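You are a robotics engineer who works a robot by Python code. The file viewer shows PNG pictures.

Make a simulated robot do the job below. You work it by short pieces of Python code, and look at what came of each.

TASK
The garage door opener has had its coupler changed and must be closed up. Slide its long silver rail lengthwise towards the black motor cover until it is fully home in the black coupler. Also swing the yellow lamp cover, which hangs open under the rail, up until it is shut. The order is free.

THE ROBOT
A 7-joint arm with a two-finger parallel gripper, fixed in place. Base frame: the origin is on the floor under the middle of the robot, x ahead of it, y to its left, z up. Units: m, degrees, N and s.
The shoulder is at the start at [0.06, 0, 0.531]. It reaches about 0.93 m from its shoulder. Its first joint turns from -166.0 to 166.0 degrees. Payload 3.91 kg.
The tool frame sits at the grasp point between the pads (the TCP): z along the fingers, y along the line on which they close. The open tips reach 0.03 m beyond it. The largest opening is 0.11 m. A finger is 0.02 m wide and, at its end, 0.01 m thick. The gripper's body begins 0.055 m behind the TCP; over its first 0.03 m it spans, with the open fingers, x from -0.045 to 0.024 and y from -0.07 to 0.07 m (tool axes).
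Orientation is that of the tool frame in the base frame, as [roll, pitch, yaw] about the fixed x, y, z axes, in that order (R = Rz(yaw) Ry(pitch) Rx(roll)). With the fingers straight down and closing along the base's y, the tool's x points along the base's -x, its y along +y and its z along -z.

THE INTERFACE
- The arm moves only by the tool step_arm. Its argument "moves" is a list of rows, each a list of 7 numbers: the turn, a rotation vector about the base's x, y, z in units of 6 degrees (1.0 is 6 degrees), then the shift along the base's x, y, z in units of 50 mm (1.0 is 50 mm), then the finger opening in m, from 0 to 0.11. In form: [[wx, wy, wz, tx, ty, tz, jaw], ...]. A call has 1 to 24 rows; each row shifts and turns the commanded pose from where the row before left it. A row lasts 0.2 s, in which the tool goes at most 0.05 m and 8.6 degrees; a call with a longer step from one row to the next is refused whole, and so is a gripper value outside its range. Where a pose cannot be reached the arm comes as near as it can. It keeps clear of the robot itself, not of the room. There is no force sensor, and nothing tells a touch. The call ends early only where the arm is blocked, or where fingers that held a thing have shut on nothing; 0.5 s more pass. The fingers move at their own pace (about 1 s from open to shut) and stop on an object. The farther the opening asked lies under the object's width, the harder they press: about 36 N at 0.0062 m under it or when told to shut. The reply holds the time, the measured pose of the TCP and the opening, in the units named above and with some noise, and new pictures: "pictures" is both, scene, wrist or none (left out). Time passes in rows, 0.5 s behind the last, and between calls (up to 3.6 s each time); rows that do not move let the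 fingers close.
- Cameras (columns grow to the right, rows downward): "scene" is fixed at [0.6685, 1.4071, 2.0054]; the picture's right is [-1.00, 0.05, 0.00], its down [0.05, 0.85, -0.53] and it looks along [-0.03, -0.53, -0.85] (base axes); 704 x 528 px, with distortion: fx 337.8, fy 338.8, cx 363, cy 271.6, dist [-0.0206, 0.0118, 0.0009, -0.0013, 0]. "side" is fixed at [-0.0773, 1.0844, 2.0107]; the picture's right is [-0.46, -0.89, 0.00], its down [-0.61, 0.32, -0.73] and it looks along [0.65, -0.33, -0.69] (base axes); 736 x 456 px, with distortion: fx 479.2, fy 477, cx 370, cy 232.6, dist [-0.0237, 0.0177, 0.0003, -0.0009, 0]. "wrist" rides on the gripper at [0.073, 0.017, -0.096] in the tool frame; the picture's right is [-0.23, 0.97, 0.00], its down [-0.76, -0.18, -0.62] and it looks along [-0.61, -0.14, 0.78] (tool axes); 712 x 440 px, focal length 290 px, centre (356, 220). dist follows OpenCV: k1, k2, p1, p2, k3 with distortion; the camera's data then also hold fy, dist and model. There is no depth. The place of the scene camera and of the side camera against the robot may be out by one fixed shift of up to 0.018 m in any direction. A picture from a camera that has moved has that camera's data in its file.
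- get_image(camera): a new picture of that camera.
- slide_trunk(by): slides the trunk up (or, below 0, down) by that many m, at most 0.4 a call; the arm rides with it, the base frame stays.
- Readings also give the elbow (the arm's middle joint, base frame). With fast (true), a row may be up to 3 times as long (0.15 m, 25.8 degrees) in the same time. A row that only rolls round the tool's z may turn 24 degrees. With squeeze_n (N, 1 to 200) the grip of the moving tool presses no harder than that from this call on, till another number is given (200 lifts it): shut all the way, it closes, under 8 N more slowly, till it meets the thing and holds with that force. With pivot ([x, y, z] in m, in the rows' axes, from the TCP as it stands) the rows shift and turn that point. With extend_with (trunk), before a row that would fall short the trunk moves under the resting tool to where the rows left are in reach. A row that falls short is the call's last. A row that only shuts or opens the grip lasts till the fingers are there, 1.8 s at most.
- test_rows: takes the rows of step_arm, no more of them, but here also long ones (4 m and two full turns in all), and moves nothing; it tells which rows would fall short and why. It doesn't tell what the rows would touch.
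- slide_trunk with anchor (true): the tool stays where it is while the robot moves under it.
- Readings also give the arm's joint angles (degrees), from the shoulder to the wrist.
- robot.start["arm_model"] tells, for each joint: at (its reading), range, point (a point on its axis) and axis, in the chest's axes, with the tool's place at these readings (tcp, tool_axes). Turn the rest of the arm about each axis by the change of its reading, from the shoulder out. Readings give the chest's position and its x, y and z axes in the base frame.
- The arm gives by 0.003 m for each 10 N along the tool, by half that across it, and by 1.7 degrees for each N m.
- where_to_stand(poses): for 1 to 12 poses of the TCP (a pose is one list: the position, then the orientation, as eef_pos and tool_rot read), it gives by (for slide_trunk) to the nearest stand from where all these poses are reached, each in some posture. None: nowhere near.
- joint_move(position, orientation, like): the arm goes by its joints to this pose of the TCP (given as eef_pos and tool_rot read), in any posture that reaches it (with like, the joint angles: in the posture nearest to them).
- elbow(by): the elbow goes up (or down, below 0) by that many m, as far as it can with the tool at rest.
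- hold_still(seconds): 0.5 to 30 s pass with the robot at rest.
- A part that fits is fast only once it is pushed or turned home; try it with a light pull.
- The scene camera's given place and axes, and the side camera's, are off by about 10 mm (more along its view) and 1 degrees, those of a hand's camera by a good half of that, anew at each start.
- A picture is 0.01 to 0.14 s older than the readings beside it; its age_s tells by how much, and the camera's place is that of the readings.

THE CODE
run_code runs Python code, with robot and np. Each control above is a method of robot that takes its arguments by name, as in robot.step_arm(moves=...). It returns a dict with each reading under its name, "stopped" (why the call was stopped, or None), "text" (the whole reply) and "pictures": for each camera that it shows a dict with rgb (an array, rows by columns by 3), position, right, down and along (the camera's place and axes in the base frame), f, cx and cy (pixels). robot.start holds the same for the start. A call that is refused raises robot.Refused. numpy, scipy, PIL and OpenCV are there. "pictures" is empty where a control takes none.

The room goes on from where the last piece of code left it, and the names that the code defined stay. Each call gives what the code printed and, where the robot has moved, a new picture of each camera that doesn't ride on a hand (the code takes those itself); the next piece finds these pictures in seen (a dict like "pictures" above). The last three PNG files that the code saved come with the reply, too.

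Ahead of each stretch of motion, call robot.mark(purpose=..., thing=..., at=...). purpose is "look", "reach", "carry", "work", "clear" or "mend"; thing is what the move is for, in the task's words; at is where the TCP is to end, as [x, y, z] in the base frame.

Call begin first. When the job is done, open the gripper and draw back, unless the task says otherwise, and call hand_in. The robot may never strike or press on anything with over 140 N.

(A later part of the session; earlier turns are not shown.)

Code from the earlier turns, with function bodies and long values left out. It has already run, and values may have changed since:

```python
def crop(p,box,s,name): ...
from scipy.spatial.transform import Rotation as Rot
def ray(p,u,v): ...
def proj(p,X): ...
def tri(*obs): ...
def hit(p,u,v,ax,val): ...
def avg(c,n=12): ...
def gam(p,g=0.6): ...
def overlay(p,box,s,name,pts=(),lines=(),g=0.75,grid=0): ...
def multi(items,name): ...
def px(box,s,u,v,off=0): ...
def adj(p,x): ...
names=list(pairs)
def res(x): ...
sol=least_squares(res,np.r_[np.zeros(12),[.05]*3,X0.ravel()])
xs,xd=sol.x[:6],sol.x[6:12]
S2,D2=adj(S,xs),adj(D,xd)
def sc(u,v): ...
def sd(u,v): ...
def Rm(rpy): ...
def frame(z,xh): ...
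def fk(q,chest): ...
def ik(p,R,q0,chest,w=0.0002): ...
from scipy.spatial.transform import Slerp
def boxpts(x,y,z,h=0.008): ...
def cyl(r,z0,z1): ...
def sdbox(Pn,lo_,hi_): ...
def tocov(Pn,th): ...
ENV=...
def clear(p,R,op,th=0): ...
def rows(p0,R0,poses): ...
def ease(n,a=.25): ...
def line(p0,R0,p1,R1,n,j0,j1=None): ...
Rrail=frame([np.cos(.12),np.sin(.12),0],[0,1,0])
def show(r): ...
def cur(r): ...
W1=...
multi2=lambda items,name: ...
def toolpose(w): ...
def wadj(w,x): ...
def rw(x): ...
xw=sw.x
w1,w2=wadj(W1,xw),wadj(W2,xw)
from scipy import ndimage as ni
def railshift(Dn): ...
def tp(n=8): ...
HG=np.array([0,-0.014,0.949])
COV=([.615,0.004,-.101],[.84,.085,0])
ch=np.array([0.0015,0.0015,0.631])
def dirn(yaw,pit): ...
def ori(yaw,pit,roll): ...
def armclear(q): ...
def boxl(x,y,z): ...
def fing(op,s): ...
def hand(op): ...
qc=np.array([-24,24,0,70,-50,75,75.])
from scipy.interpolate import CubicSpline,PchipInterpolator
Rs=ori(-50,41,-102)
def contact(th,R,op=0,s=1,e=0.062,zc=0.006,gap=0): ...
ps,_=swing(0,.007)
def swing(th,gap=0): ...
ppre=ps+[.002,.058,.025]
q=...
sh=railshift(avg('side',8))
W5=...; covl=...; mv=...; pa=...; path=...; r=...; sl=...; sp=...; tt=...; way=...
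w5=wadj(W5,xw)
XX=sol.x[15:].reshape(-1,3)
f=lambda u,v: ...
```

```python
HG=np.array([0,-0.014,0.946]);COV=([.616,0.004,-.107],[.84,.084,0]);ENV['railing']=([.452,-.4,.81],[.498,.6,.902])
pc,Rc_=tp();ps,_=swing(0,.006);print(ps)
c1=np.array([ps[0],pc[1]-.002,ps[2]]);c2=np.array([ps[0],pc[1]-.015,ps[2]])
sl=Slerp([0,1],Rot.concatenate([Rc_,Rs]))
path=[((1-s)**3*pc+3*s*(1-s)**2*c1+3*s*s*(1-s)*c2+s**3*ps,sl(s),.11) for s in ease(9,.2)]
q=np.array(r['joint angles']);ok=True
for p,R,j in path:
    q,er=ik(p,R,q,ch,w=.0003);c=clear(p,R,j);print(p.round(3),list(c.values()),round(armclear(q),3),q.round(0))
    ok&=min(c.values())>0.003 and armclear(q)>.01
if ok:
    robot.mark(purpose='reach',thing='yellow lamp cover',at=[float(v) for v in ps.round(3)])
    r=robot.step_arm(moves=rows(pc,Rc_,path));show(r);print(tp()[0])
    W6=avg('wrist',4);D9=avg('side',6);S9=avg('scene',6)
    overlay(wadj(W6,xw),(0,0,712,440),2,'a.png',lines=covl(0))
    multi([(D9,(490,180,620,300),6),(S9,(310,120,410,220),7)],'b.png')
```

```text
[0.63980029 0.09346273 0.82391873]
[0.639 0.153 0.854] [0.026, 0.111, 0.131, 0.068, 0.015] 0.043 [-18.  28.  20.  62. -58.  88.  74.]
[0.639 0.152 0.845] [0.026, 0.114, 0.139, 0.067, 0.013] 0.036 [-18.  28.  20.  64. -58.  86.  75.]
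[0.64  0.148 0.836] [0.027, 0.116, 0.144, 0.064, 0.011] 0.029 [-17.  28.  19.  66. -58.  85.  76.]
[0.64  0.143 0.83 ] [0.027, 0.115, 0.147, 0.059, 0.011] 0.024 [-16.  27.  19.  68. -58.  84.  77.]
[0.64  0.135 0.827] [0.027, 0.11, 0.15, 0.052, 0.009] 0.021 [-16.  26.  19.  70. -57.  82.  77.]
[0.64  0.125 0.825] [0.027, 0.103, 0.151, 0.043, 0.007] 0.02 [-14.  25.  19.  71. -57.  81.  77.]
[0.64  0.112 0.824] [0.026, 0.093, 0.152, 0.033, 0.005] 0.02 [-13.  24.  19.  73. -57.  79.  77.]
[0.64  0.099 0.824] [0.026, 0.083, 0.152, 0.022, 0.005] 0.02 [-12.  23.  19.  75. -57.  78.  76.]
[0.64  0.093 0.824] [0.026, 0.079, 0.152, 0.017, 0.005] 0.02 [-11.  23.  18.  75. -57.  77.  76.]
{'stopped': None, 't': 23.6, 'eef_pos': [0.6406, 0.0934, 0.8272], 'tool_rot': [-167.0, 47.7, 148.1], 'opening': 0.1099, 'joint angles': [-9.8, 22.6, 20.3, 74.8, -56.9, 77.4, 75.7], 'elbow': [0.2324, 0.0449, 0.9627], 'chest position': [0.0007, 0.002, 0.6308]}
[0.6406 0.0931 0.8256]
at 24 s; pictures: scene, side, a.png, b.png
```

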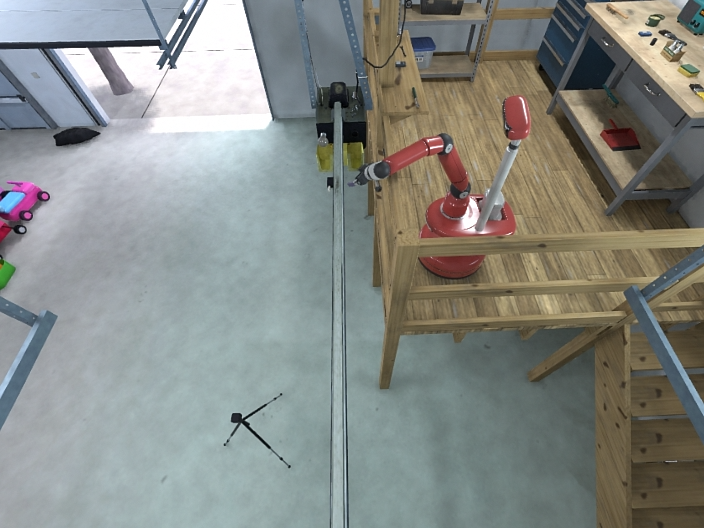

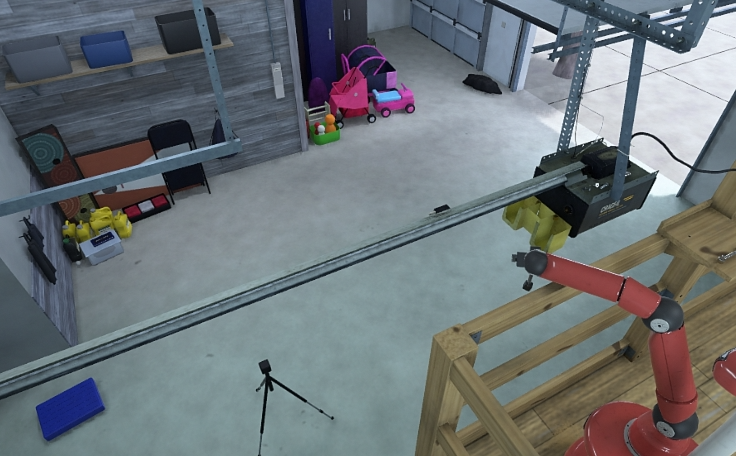

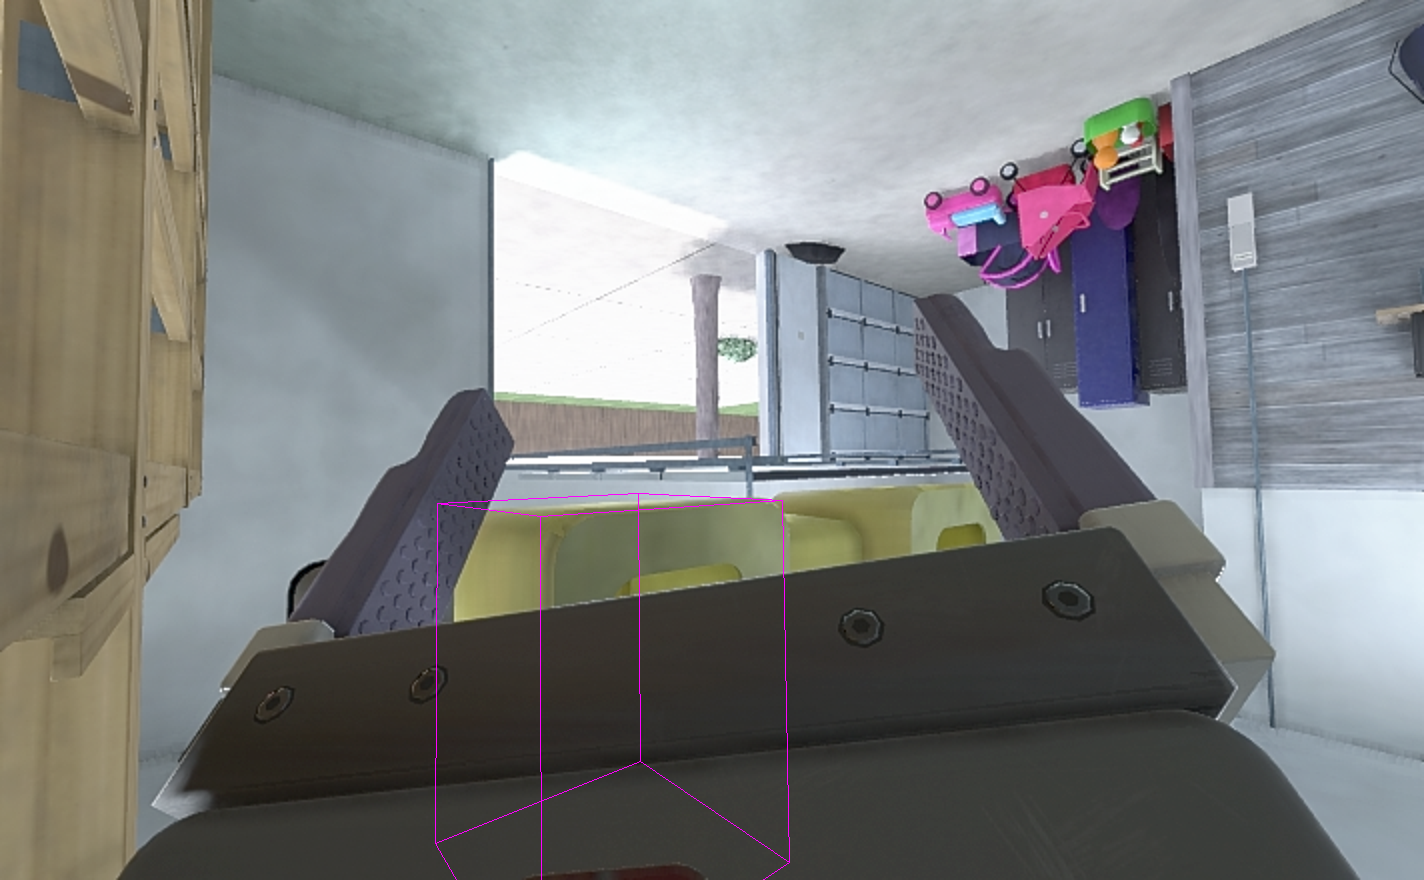

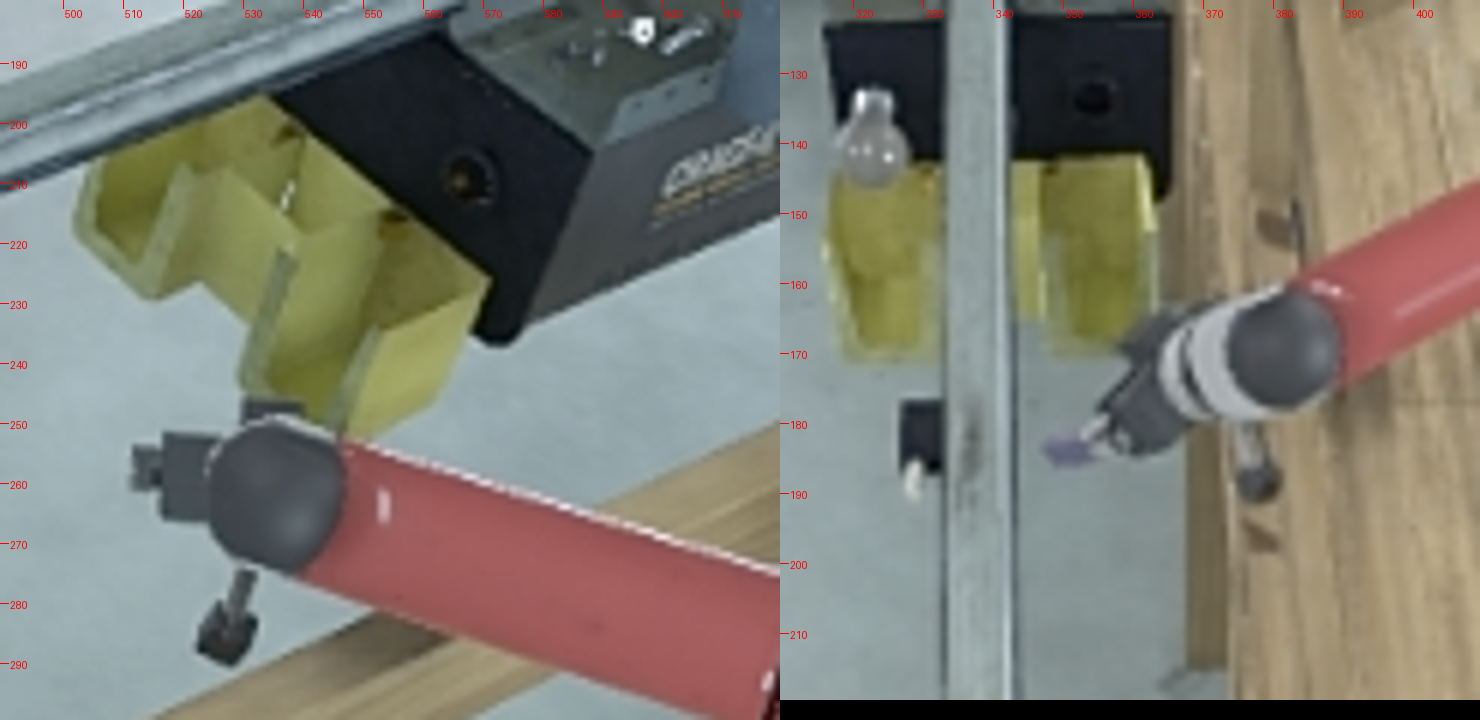

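```python
COV=([.618,0.004,-.107],[.84,.084,0])
def swing(th,gap=0):
    R=ori(np.interp(th,[0,40,85],[-50,-50,-36]),np.interp(th,[0,8,80],[41,41,14]),np.interp(th,[0,60],[-102,-90]))
    zc=np.interp(th,[0,30,80],[.004,.002,-.014]);e=np.interp(th,[0,30,80],[.060,.064,.075])
    return contact(th,R,.11,-1,e=e,zc=zc,gap=gap),R
pc,Rc_=tp()
ths=[0,3,7,11.5,16,20.5,25,29.5,34,38.5,43,47,50]
path=[(*swing(t),.11) for t in ths]
print(np.min([list(clear(*a,t).values()) for a,t in zip(path,ths)],0))
robot.mark(purpose='work',thing='yellow lamp cover',at=[float(v) for v in swing(90)[0].round(3)])
mv=rows(pc,Rc_,path);t=robot.test_rows(moves=mv)['text'];print(t)
r=robot.step_arm(moves=mv);show(r);print(tp()[0],path[-1][0])
def look(th):
    global Wn,Dn,Sn
    Wn=avg('wrist',4);Dn=avg('side',8);Sn=avg('scene',8)
    overlay(wadj(Wn,xw),(0,0,712,440),2,'a.png',lines=covl(th))
    multi([(Dn,(490,160,620,280),6),(Sn,(305,100,405,200),7)],'b.png')
    overlay(adj(Dn,xd),(490,170,600,260),9,'c.png',lines=covl(th))
look(50)
```

```text
[0.033 0.077 0.09  0.016 0.   ]
every row is in reach
{'stopped': None, 't': 26.5, 'eef_pos': [0.6633, 0.1662, 0.915], 'tool_rot': [-176.4, 64.8, 136.7], 'opening': 0.1099, 'joint angles': [-24.3, 30.7, 15.2, 54.7, -72.0, 86.7, 80.9], 'elbow': [0.2601, 0.1, 0.9338], 'chest position': [0.0008, 0.0024, 0.6308]}
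[0.6622 0.1662 0.9125] [0.66388438 0.16481035 0.91397499]
at 26 s; pictures: scene, side, a.png, b.png, c.png
```

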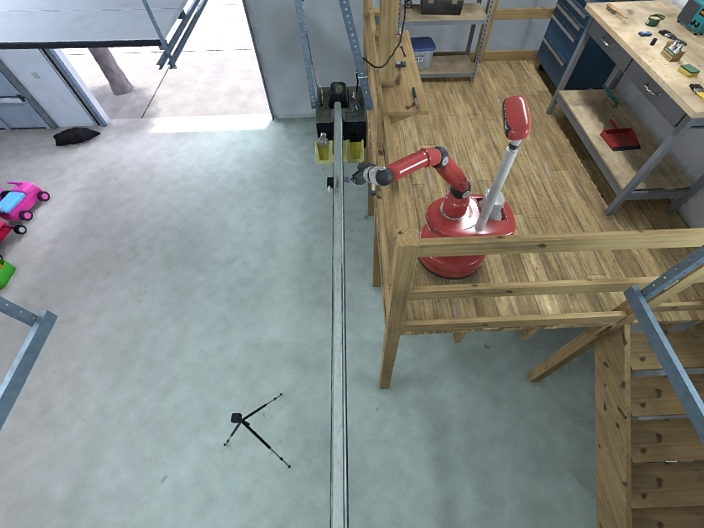

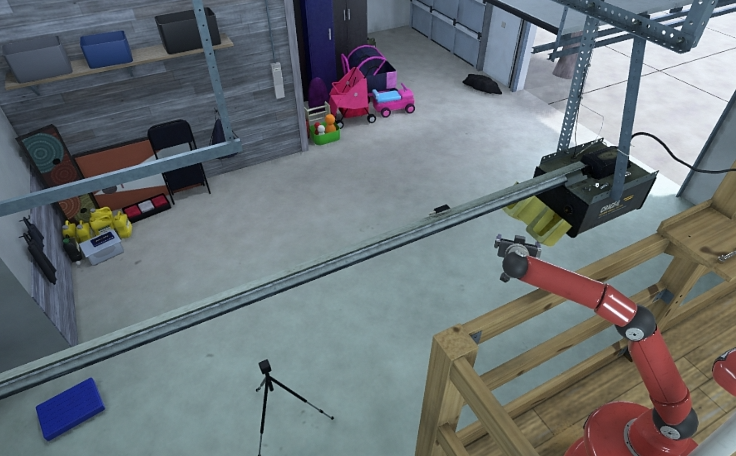

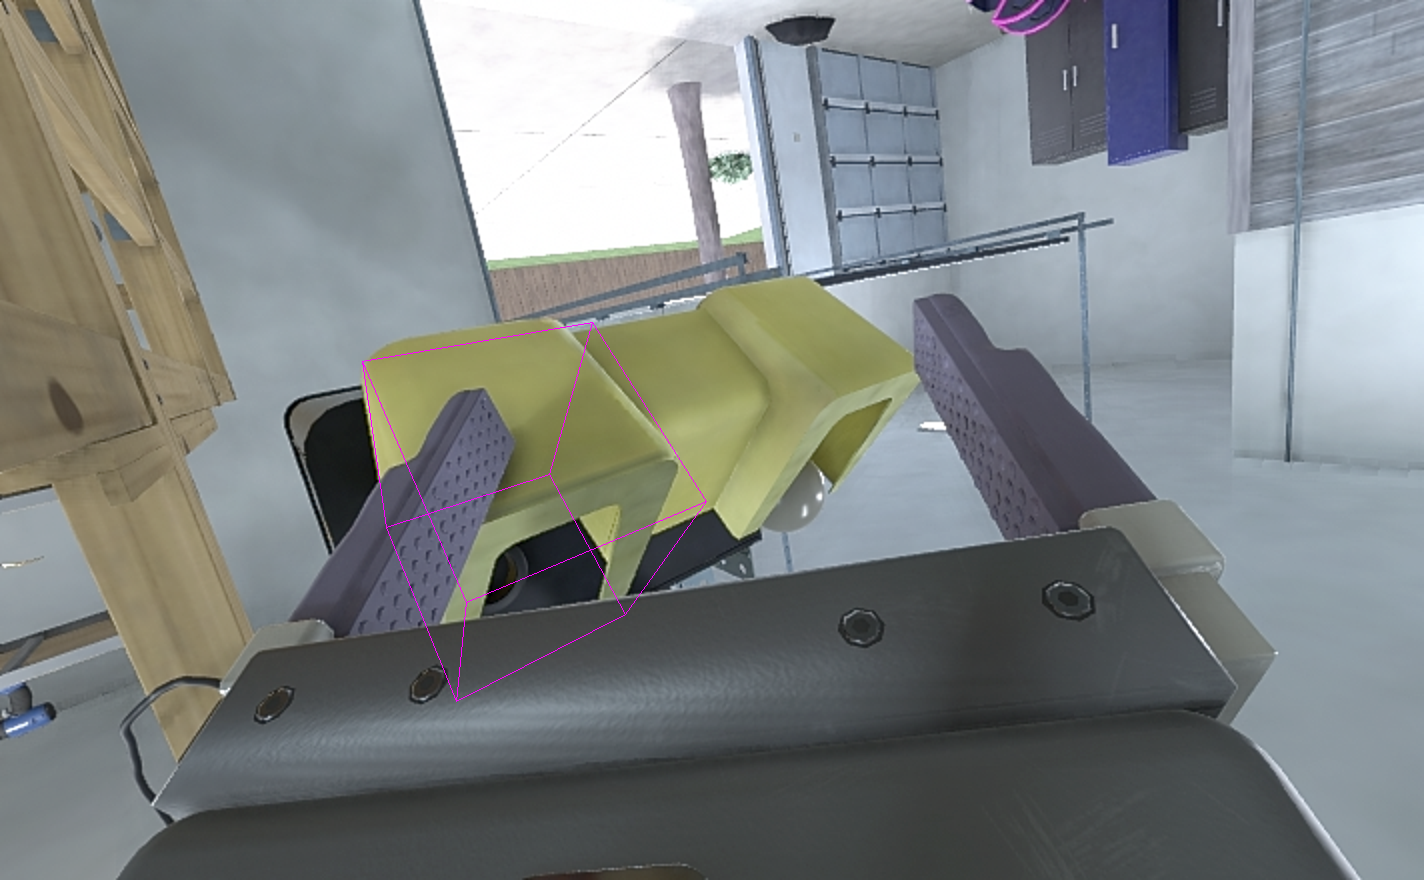

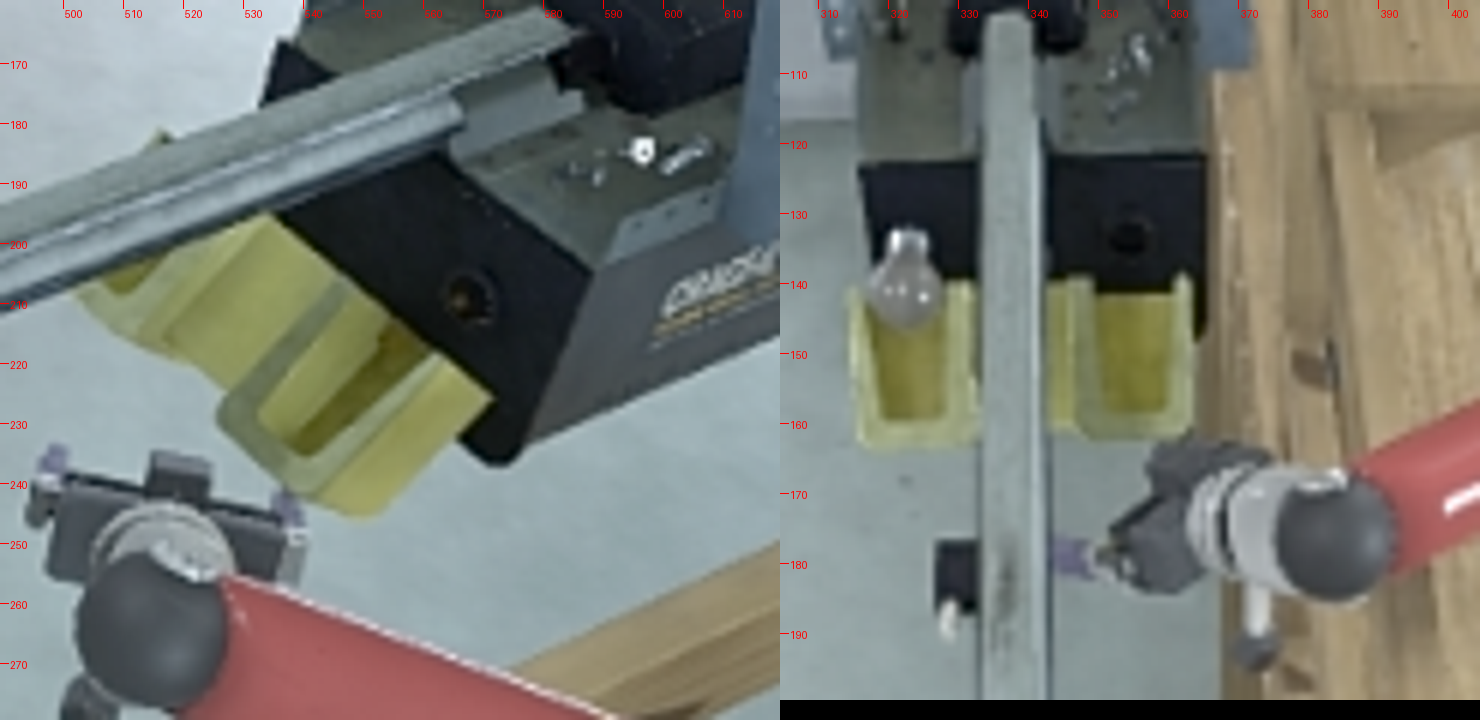

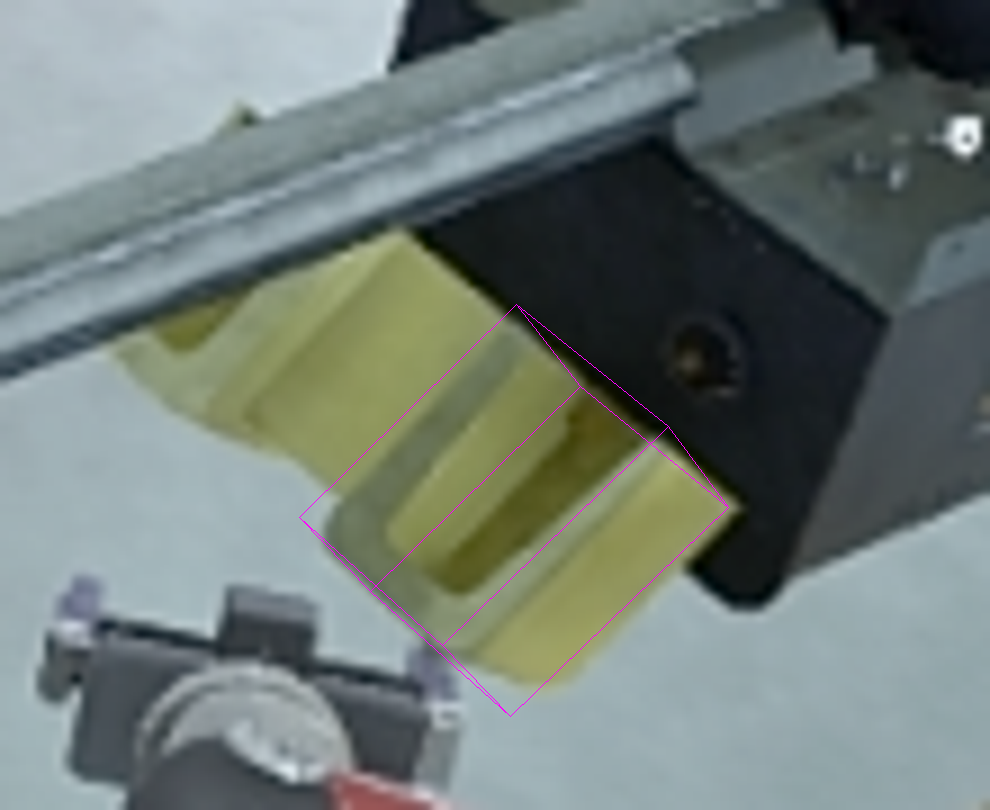

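```python
def yz(*obs):
    A=[];b=[]
    for p,u,v in obs:
        o,d=ray(p,u,v);n=np.array([-d[2],d[1]]);n/=np.linalg.norm(n);A.append(n);b.append(n@o[1:])
    s=np.linalg.lstsq(np.array(A),np.array(b),rcond=None)[0];return s.round(4),(np.array(A)@s-b).round(4)
wn=wadj(Wn,xw);w6=wadj(W6,xw)
g=lambda w,u,v:(w,u/2-.5,v/2-.5)
print('outer bottom edge open',yz(g(w5,570,401),g(w6,680,509),(w1,*px((60,200),5,280,432)),sc(450,905),(D2,*px((520,210),16,260,660))))
print('outer bottom edge now',yz(g(wn,580,490),(S2,*px((305,100),7,1135,438,780)),(D2,*px((490,170),9,385,605))))
print('top outer corner open',hit(D2,*px((520,210),16,515,395),0,.613),yz((D2,*px((520,210),16,515,395)),sc(527,745)))
print('top outer corner now',hit(D2,*px((490,170),9,652,438),0,.613),yz((D2,*px((490,170),9,652,438)),(S2,*px((305,100),7,1183,275,780)),g(wn,740,537)))
print('hinge corner open',hit(D2,*px((520,210),16,830,268),0,.613),'now',hit(D2,*px((490,170),9,740,508),0,.613))
print('back bottom now',hit(*g(wn,363,365),0,.618),hit(*g(wn,545,320),0,.69),' inner outer',hit(*g(wn,676,462),0,.691))
pc,Rc_=tp();print('tip',Rc_.apply([[-.01,-.0645,.03],[-.01,-.069,.003]])+pc)
print('front panel',hit(*g(wn,285,410),0,.598),hit(*g(wn,330,550),0,.598))
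```

```text
outer bottom edge open (array([0.0687, 0.8391]), array([-0.0019,  0.0005, -0.0016,  0.004 , -0.0012]))
outer bottom edge now (array([0.1114, 0.9275]), array([-0.0002,  0.0015, -0.0014]))
top outer corner open [0.613  0.077  0.9563] (array([0.0781, 0.9574]), array([-0., -0.]))
top outer corner now [0.613  0.0545 1.0153] (array([0.0386, 1.0012]), array([-0.001 ,  0.001 , -0.0001]))
hinge corner open [ 0.613  -0.0092  0.9524] now [ 0.613  -0.0104  0.9532]
back bottom now [0.618  0.0694 0.8811] [0.69   0.0352 0.8756]  inner outer [0.691  0.1119 0.9289]
tip [[0.63693093 0.0989835  0.91058514]
 [0.61709309 0.11384284 0.92220023]]
front panel [ 0.598  -0.0521  0.8934] [ 0.598  -0.1935  0.9947]
at 26 s; pictures: none, as the robot has not moved
```

```python
HG=np.array([0,-0.021,0.938]);COV=([.618,0.004,-.099],[.84,.090,.008])
def swing(th,gap=0):
    R=ori(np.interp(th,[44,80],[-47,-36]),np.interp(th,[44,80],[25,14]),np.interp(th,[44,60],[-92,-90]))
    zc=np.interp(th,[44,80],[-.004,-.014]);e=np.interp(th,[44,80],[.074,.080])
    return contact(th,R,.11,-1,e=e,zc=zc,gap=gap),R
print(pc,swing(44)[0],np.degrees((swing(44)[1]*Rc_.inv()).magnitude()))
ths=[46,50,54.5,59,63.5,68,72,76,79.5,82.5,85,86.5]
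path=[(*swing(t),.11) for t in ths]
print(np.min([list(clear(*a,t).values()) for a,t in zip(path,ths)],0))
mv=rows(pc,Rc_,path);print(np.round(mv,2));t=robot.test_rows(moves=mv)['text'];print(t)
if np.linalg.norm(pc-swing(44)[0])<.006:
    robot.mark(purpose='work',thing='yellow lamp cover',at=[float(v) for v in swing(90)[0].round(3)])
    r=robot.step_arm(moves=mv);show(r);print(r['chest axes'],tp()[0],path[-1][0])
    look(86.5)
```

```text
[0.6622 0.1662 0.9125] [0.66372336 0.15106606 0.90303197] 0.47473936882436535
[0.053 0.098 0.042 0.039 0.   ]
[[-0.09 -0.09  0.15  0.03 -0.26 -0.11  0.11]
 [-0.09 -0.2   0.17  0.    0.07  0.18  0.11]
 [-0.1  -0.22  0.19  0.    0.07  0.21  0.11]
 [-0.09 -0.23  0.2   0.    0.05  0.22  0.11]
 [-0.14 -0.18  0.22  0.    0.03  0.22  0.11]
 [-0.15 -0.17  0.23  0.    0.01  0.23  0.11]
 [-0.13 -0.16  0.2   0.   -0.01  0.21  0.11]
 [-0.12 -0.16  0.2   0.   -0.03  0.21  0.11]
 [-0.11 -0.14  0.18  0.   -0.04  0.18  0.11]
 [-0.01 -0.02  0.03  0.   -0.05  0.15  0.11]
 [ 0.    0.    0.   -0.   -0.05  0.12  0.11]
 [ 0.    0.    0.    0.   -0.04  0.07  0.11]]
every row is in reach
at 26 s; pictures: scene, side
```

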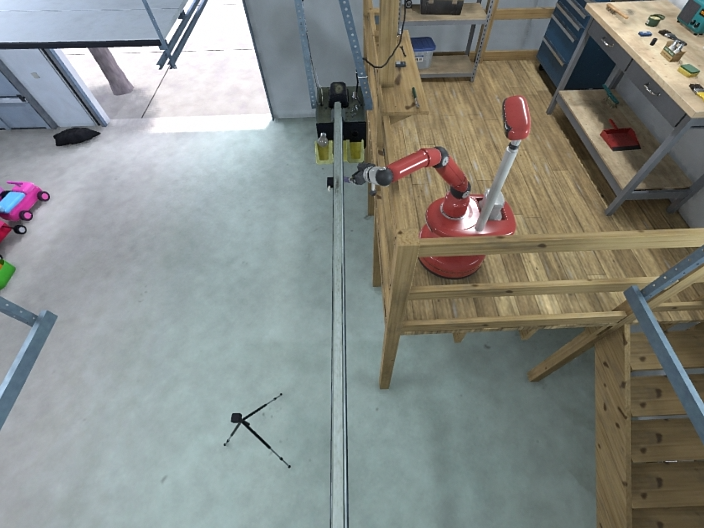

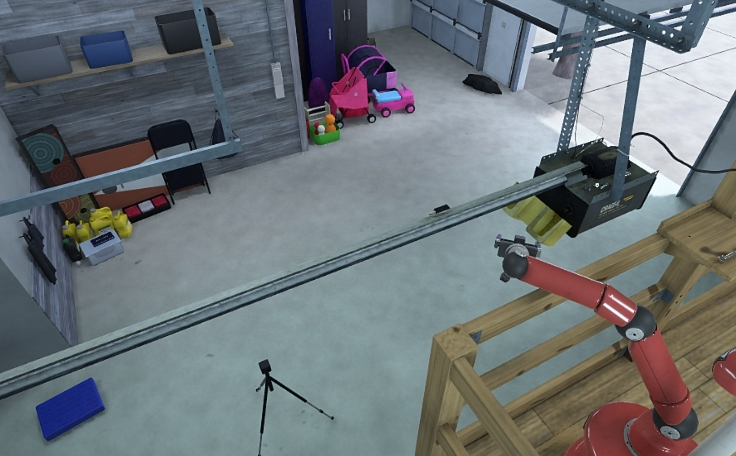

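```python
TT=np.array([-.01,-.0645,.03]);t0=tocov(Rc_.apply(TT)+pc,44);print(t0)
def swing(th,gap=0):
    R=ori(np.interp(th,[44,80],[-47,-36]),np.interp(th,[44,80],[25,14]),np.interp(th,[44,60],[-92,-90]))
    Rc=Rot.from_rotvec([np.radians(th),0,0]);Rl=Rc.inv()*R
    base=np.array([np.interp(th,[44,80],[t0[0],.646]),np.interp(th,[44,80],[t0[1],.072]),COV[0][2]])-Rl.apply(TT)
    F=fing(.11,-1);f=Rl.apply(F);a,b=0,.04
    for i in range(12):
        m=(a+b)/2
        if sdbox(f+base-[0,0,m],*COV)>0:b=m
        else:a=m
    return Rc.apply(base-[0,0,b+gap])+HG,R
print(pc,swing(44)[0])
path=[(*swing(t),.11) for t in ths]
print(np.min([list(clear(*a,t).values()) for a,t in zip(path,ths)],0),clear(*swing(94),.11,94))
mv=rows(pc,Rc_,path);t=robot.test_rows(moves=mv)['text'];print(t)
if np.linalg.norm(pc-swing(44)[0])<.006 and 'every row' in t:
    robot.mark(purpose='work',thing='yellow lamp cover',at=[float(v) for v in swing(90)[0].round(3)])
    r=robot.step_arm(moves=mv);show(r);print(r['chest axes'],tp()[0],path[-1][0])
    look(86.5)
```

```text
[ 0.63693093  0.06726495 -0.10306815]
[0.6622 0.1662 0.9125] [0.66174696 0.16355805 0.91508537]
[0.049 0.097 0.048 0.054 0.   ] {'railing': 0.065, 'motor': 0.088, 'rail': 0.036, 'cov_b': 0.062, 'cov_f': 0.0}
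every row is in reach
{'stopped': None, 't': 29.3, 'eef_pos': [0.6594, 0.1539, 0.9994], 'tool_rot': [-179.3, 75.7, 144.8], 'opening': 0.1099, 'joint angles': [-22.9, 22.5, 14.1, 59.2, -77.7, 74.0, 76.3], 'elbow': [0.2185, 0.0756, 0.9633], 'chest position': [0.0016, 0.0026, 0.6322]}
[[1.0, 0.0001, -0.0024], [-0.0001, 1.0, -0.0031], [0.0024, 0.0031, 1.0]] [0.6597 0.1533 0.9984] [0.65840539 0.15293393 1.001376  ]
at 29 s; pictures: scene, side, a.png, b.png, c.png
```

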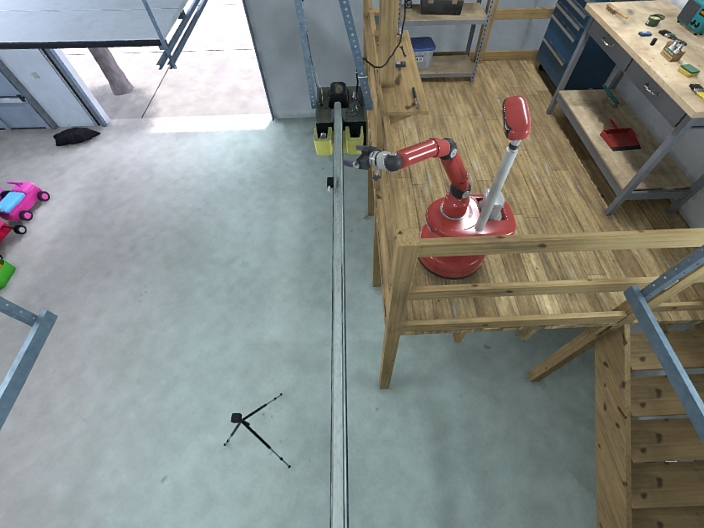

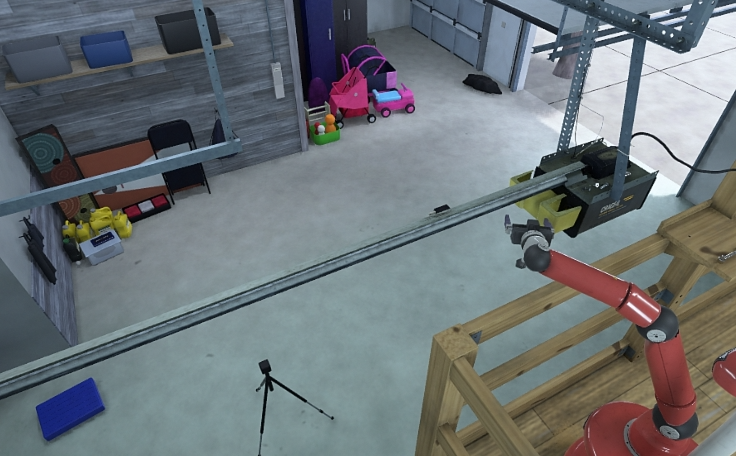

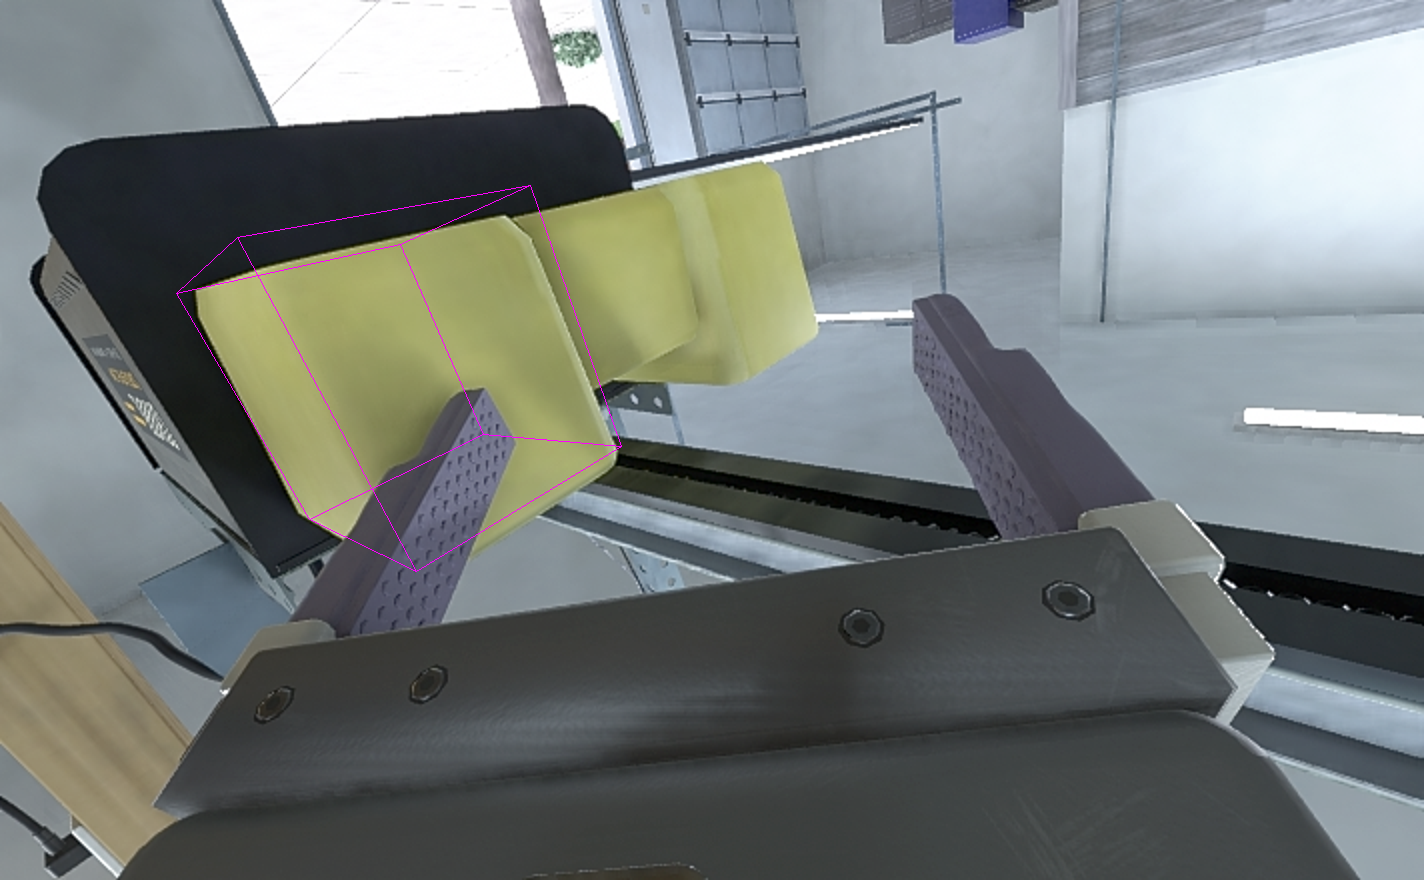

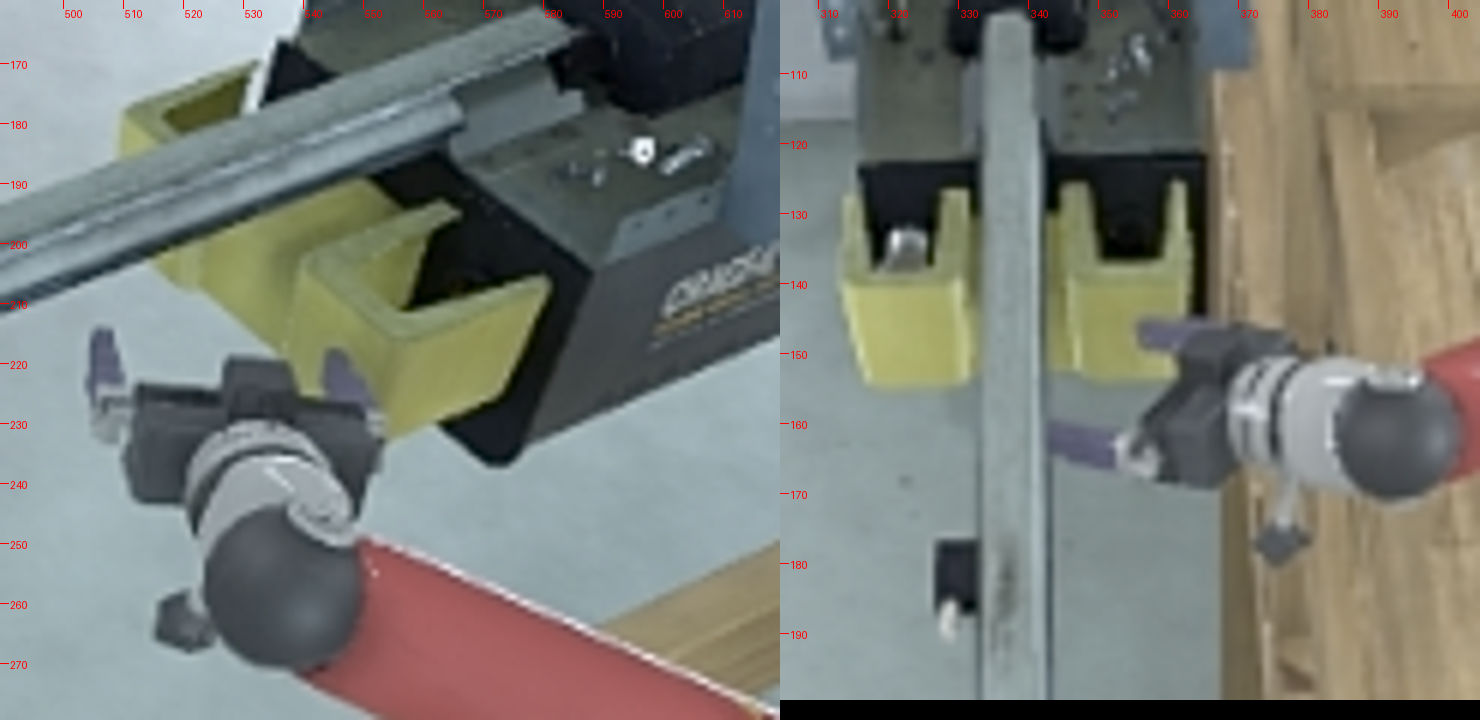

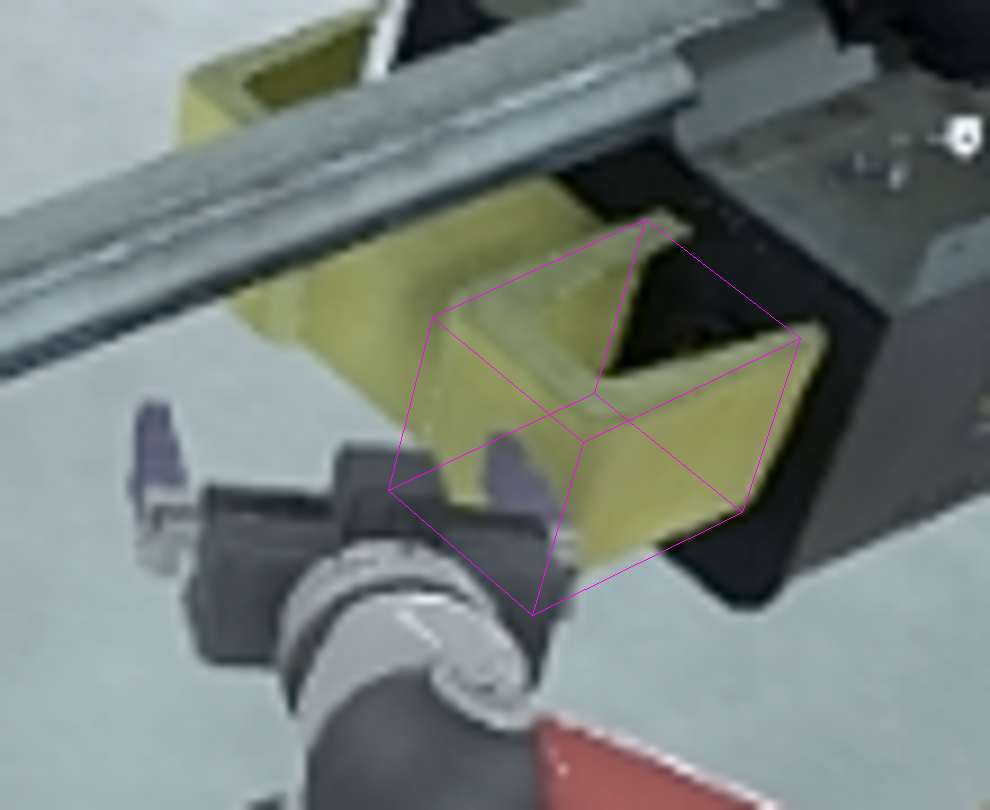

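```python
Da,Sa,Wa=Dn,Sn,Wn
r=robot.step_arm(moves=[[0,0,0,0,-d/.05,.3*d/.05,.11] for d in(.003,.002,.002)]);show(r);print(r['chest axes'],tp()[0])
Db=avg('side',10);Wb=avg('wrist',4);Sb=avg('scene',8)
multi([(Da,(500,160,595,240),8),(Db,(500,160,595,240),8)],'a.png')
multi([(Wa,(0,40,420,320),1.8),(Wb,(0,40,420,320),1.8)],'b.png')
def yel(p,box=(505,165,535,186)):
    a=p['rgb'][box[1]:box[3],box[0]:box[2]].astype(float);m=np.clip((a[...,1]-a[...,2]-10)/30,0,1)
    return np.round(ni.center_of_mass(m),2),round(m.sum(),1)
print(yel(Da),yel(Db))
```

```text
{'stopped': None, 't': 30.1, 'eef_pos': [0.6593, 0.1532, 1.0014], 'tool_rot': [179.1, 75.3, 143.4], 'opening': 0.1092, 'joint angles': [-22.5, 22.2, 14.1, 59.1, -77.0, 73.8, 76.2], 'elbow': [0.2182, 0.076, 0.9636], 'chest position': [0.0032, 0.0037, 0.6312]}
[[1.0, 0.0005, -0.0027], [-0.0005, 1.0, -0.0041], [0.0027, 0.0041, 1.0]] [0.6589 0.1522 1.0005]
(array([13.78, 13.73]), np.float64(121.6)) (array([13.81, 13.7 ]), np.float64(121.4))
at 30 s; pictures: scene, side, a.png, b.png
```

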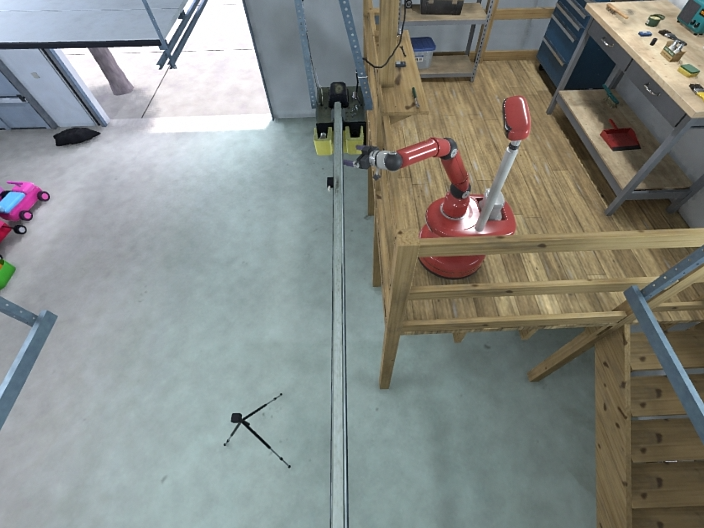

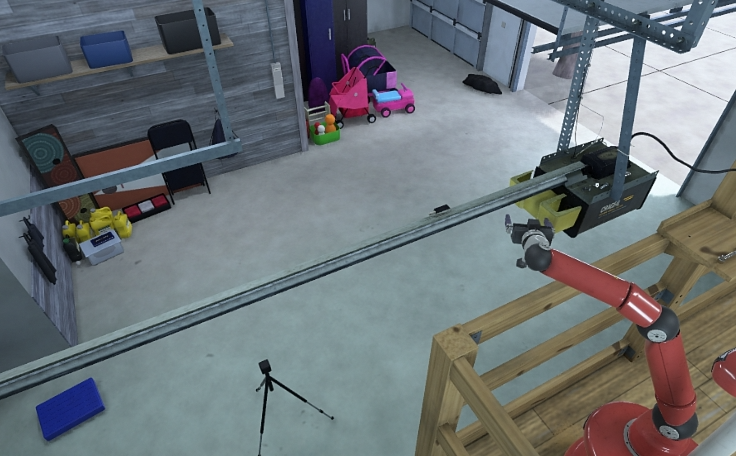

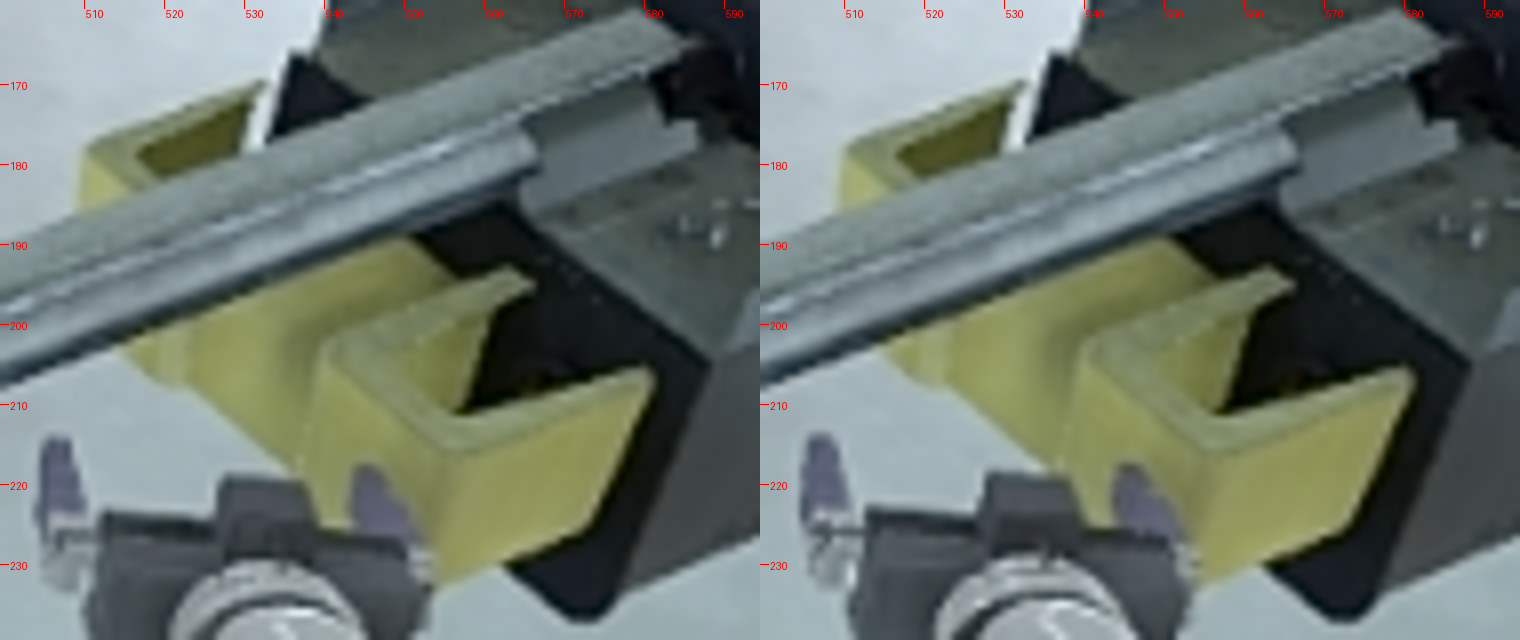

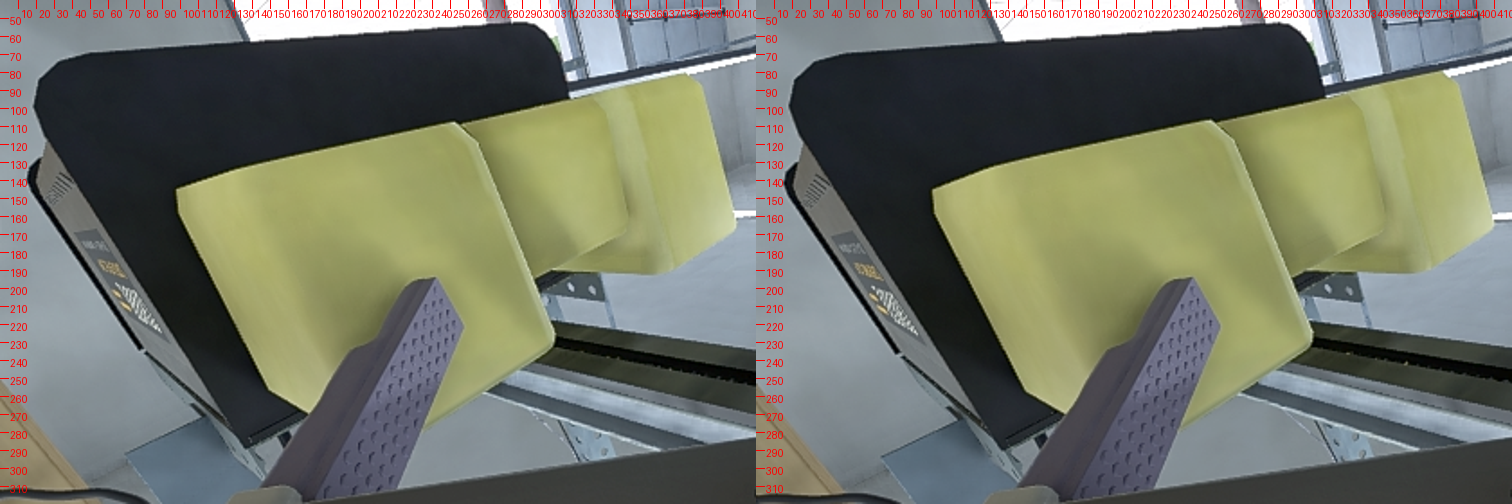

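```python
def ang(a,b):d=b-a;return round(float(np.degrees(np.arctan2(d[2],d[1]))),1)
h=lambda u,v,x:hit(D2,*px((500,160),8,u,v),0,x)
a,b=h(590,527,.614),h(655,377,.614);print('cover edge',a,b,ang(a,b))
a,b=h(620,595,.598),h(710,365,.598);print('housing edge',a,b,ang(a,b))
wa=wadj(Wa,xw)
a,b=hit(*g(wa,198,315),0,.614),hit(*g(wa,299,512),0,.614);print('cover edge',a,b,ang(a,b))
a,b=hit(*g(wa,50,235),0,.598),hit(*g(wa,272,575),0,.598);print('housing edge',a,b,ang(a,b))
overlay(Db,(515,160,550,190),25,'a.png',grid=5,g=.6)
overlay(Wb,(0,100,220,320),5,'b.png',g=.45)
overlay(Sb,(305,112,375,162),16,'c.png',g=.5)
```

```text
cover edge [ 0.614  -0.0189  0.9511] [ 0.614  -0.0232  1.03  ] 93.1
housing edge [ 0.598  -0.0315  0.9204] [ 0.598  -0.0297  1.0456] 89.2
cover edge [0.614  0.0199 0.9493] [6.1400e-01 5.0000e-04 1.0186e+00] 105.6
housing edge [ 0.598  -0.0102  0.921 ] [0.598  0.0046 1.0329] 82.5
at 30 s; pictures: a.png, b.png, c.png
```

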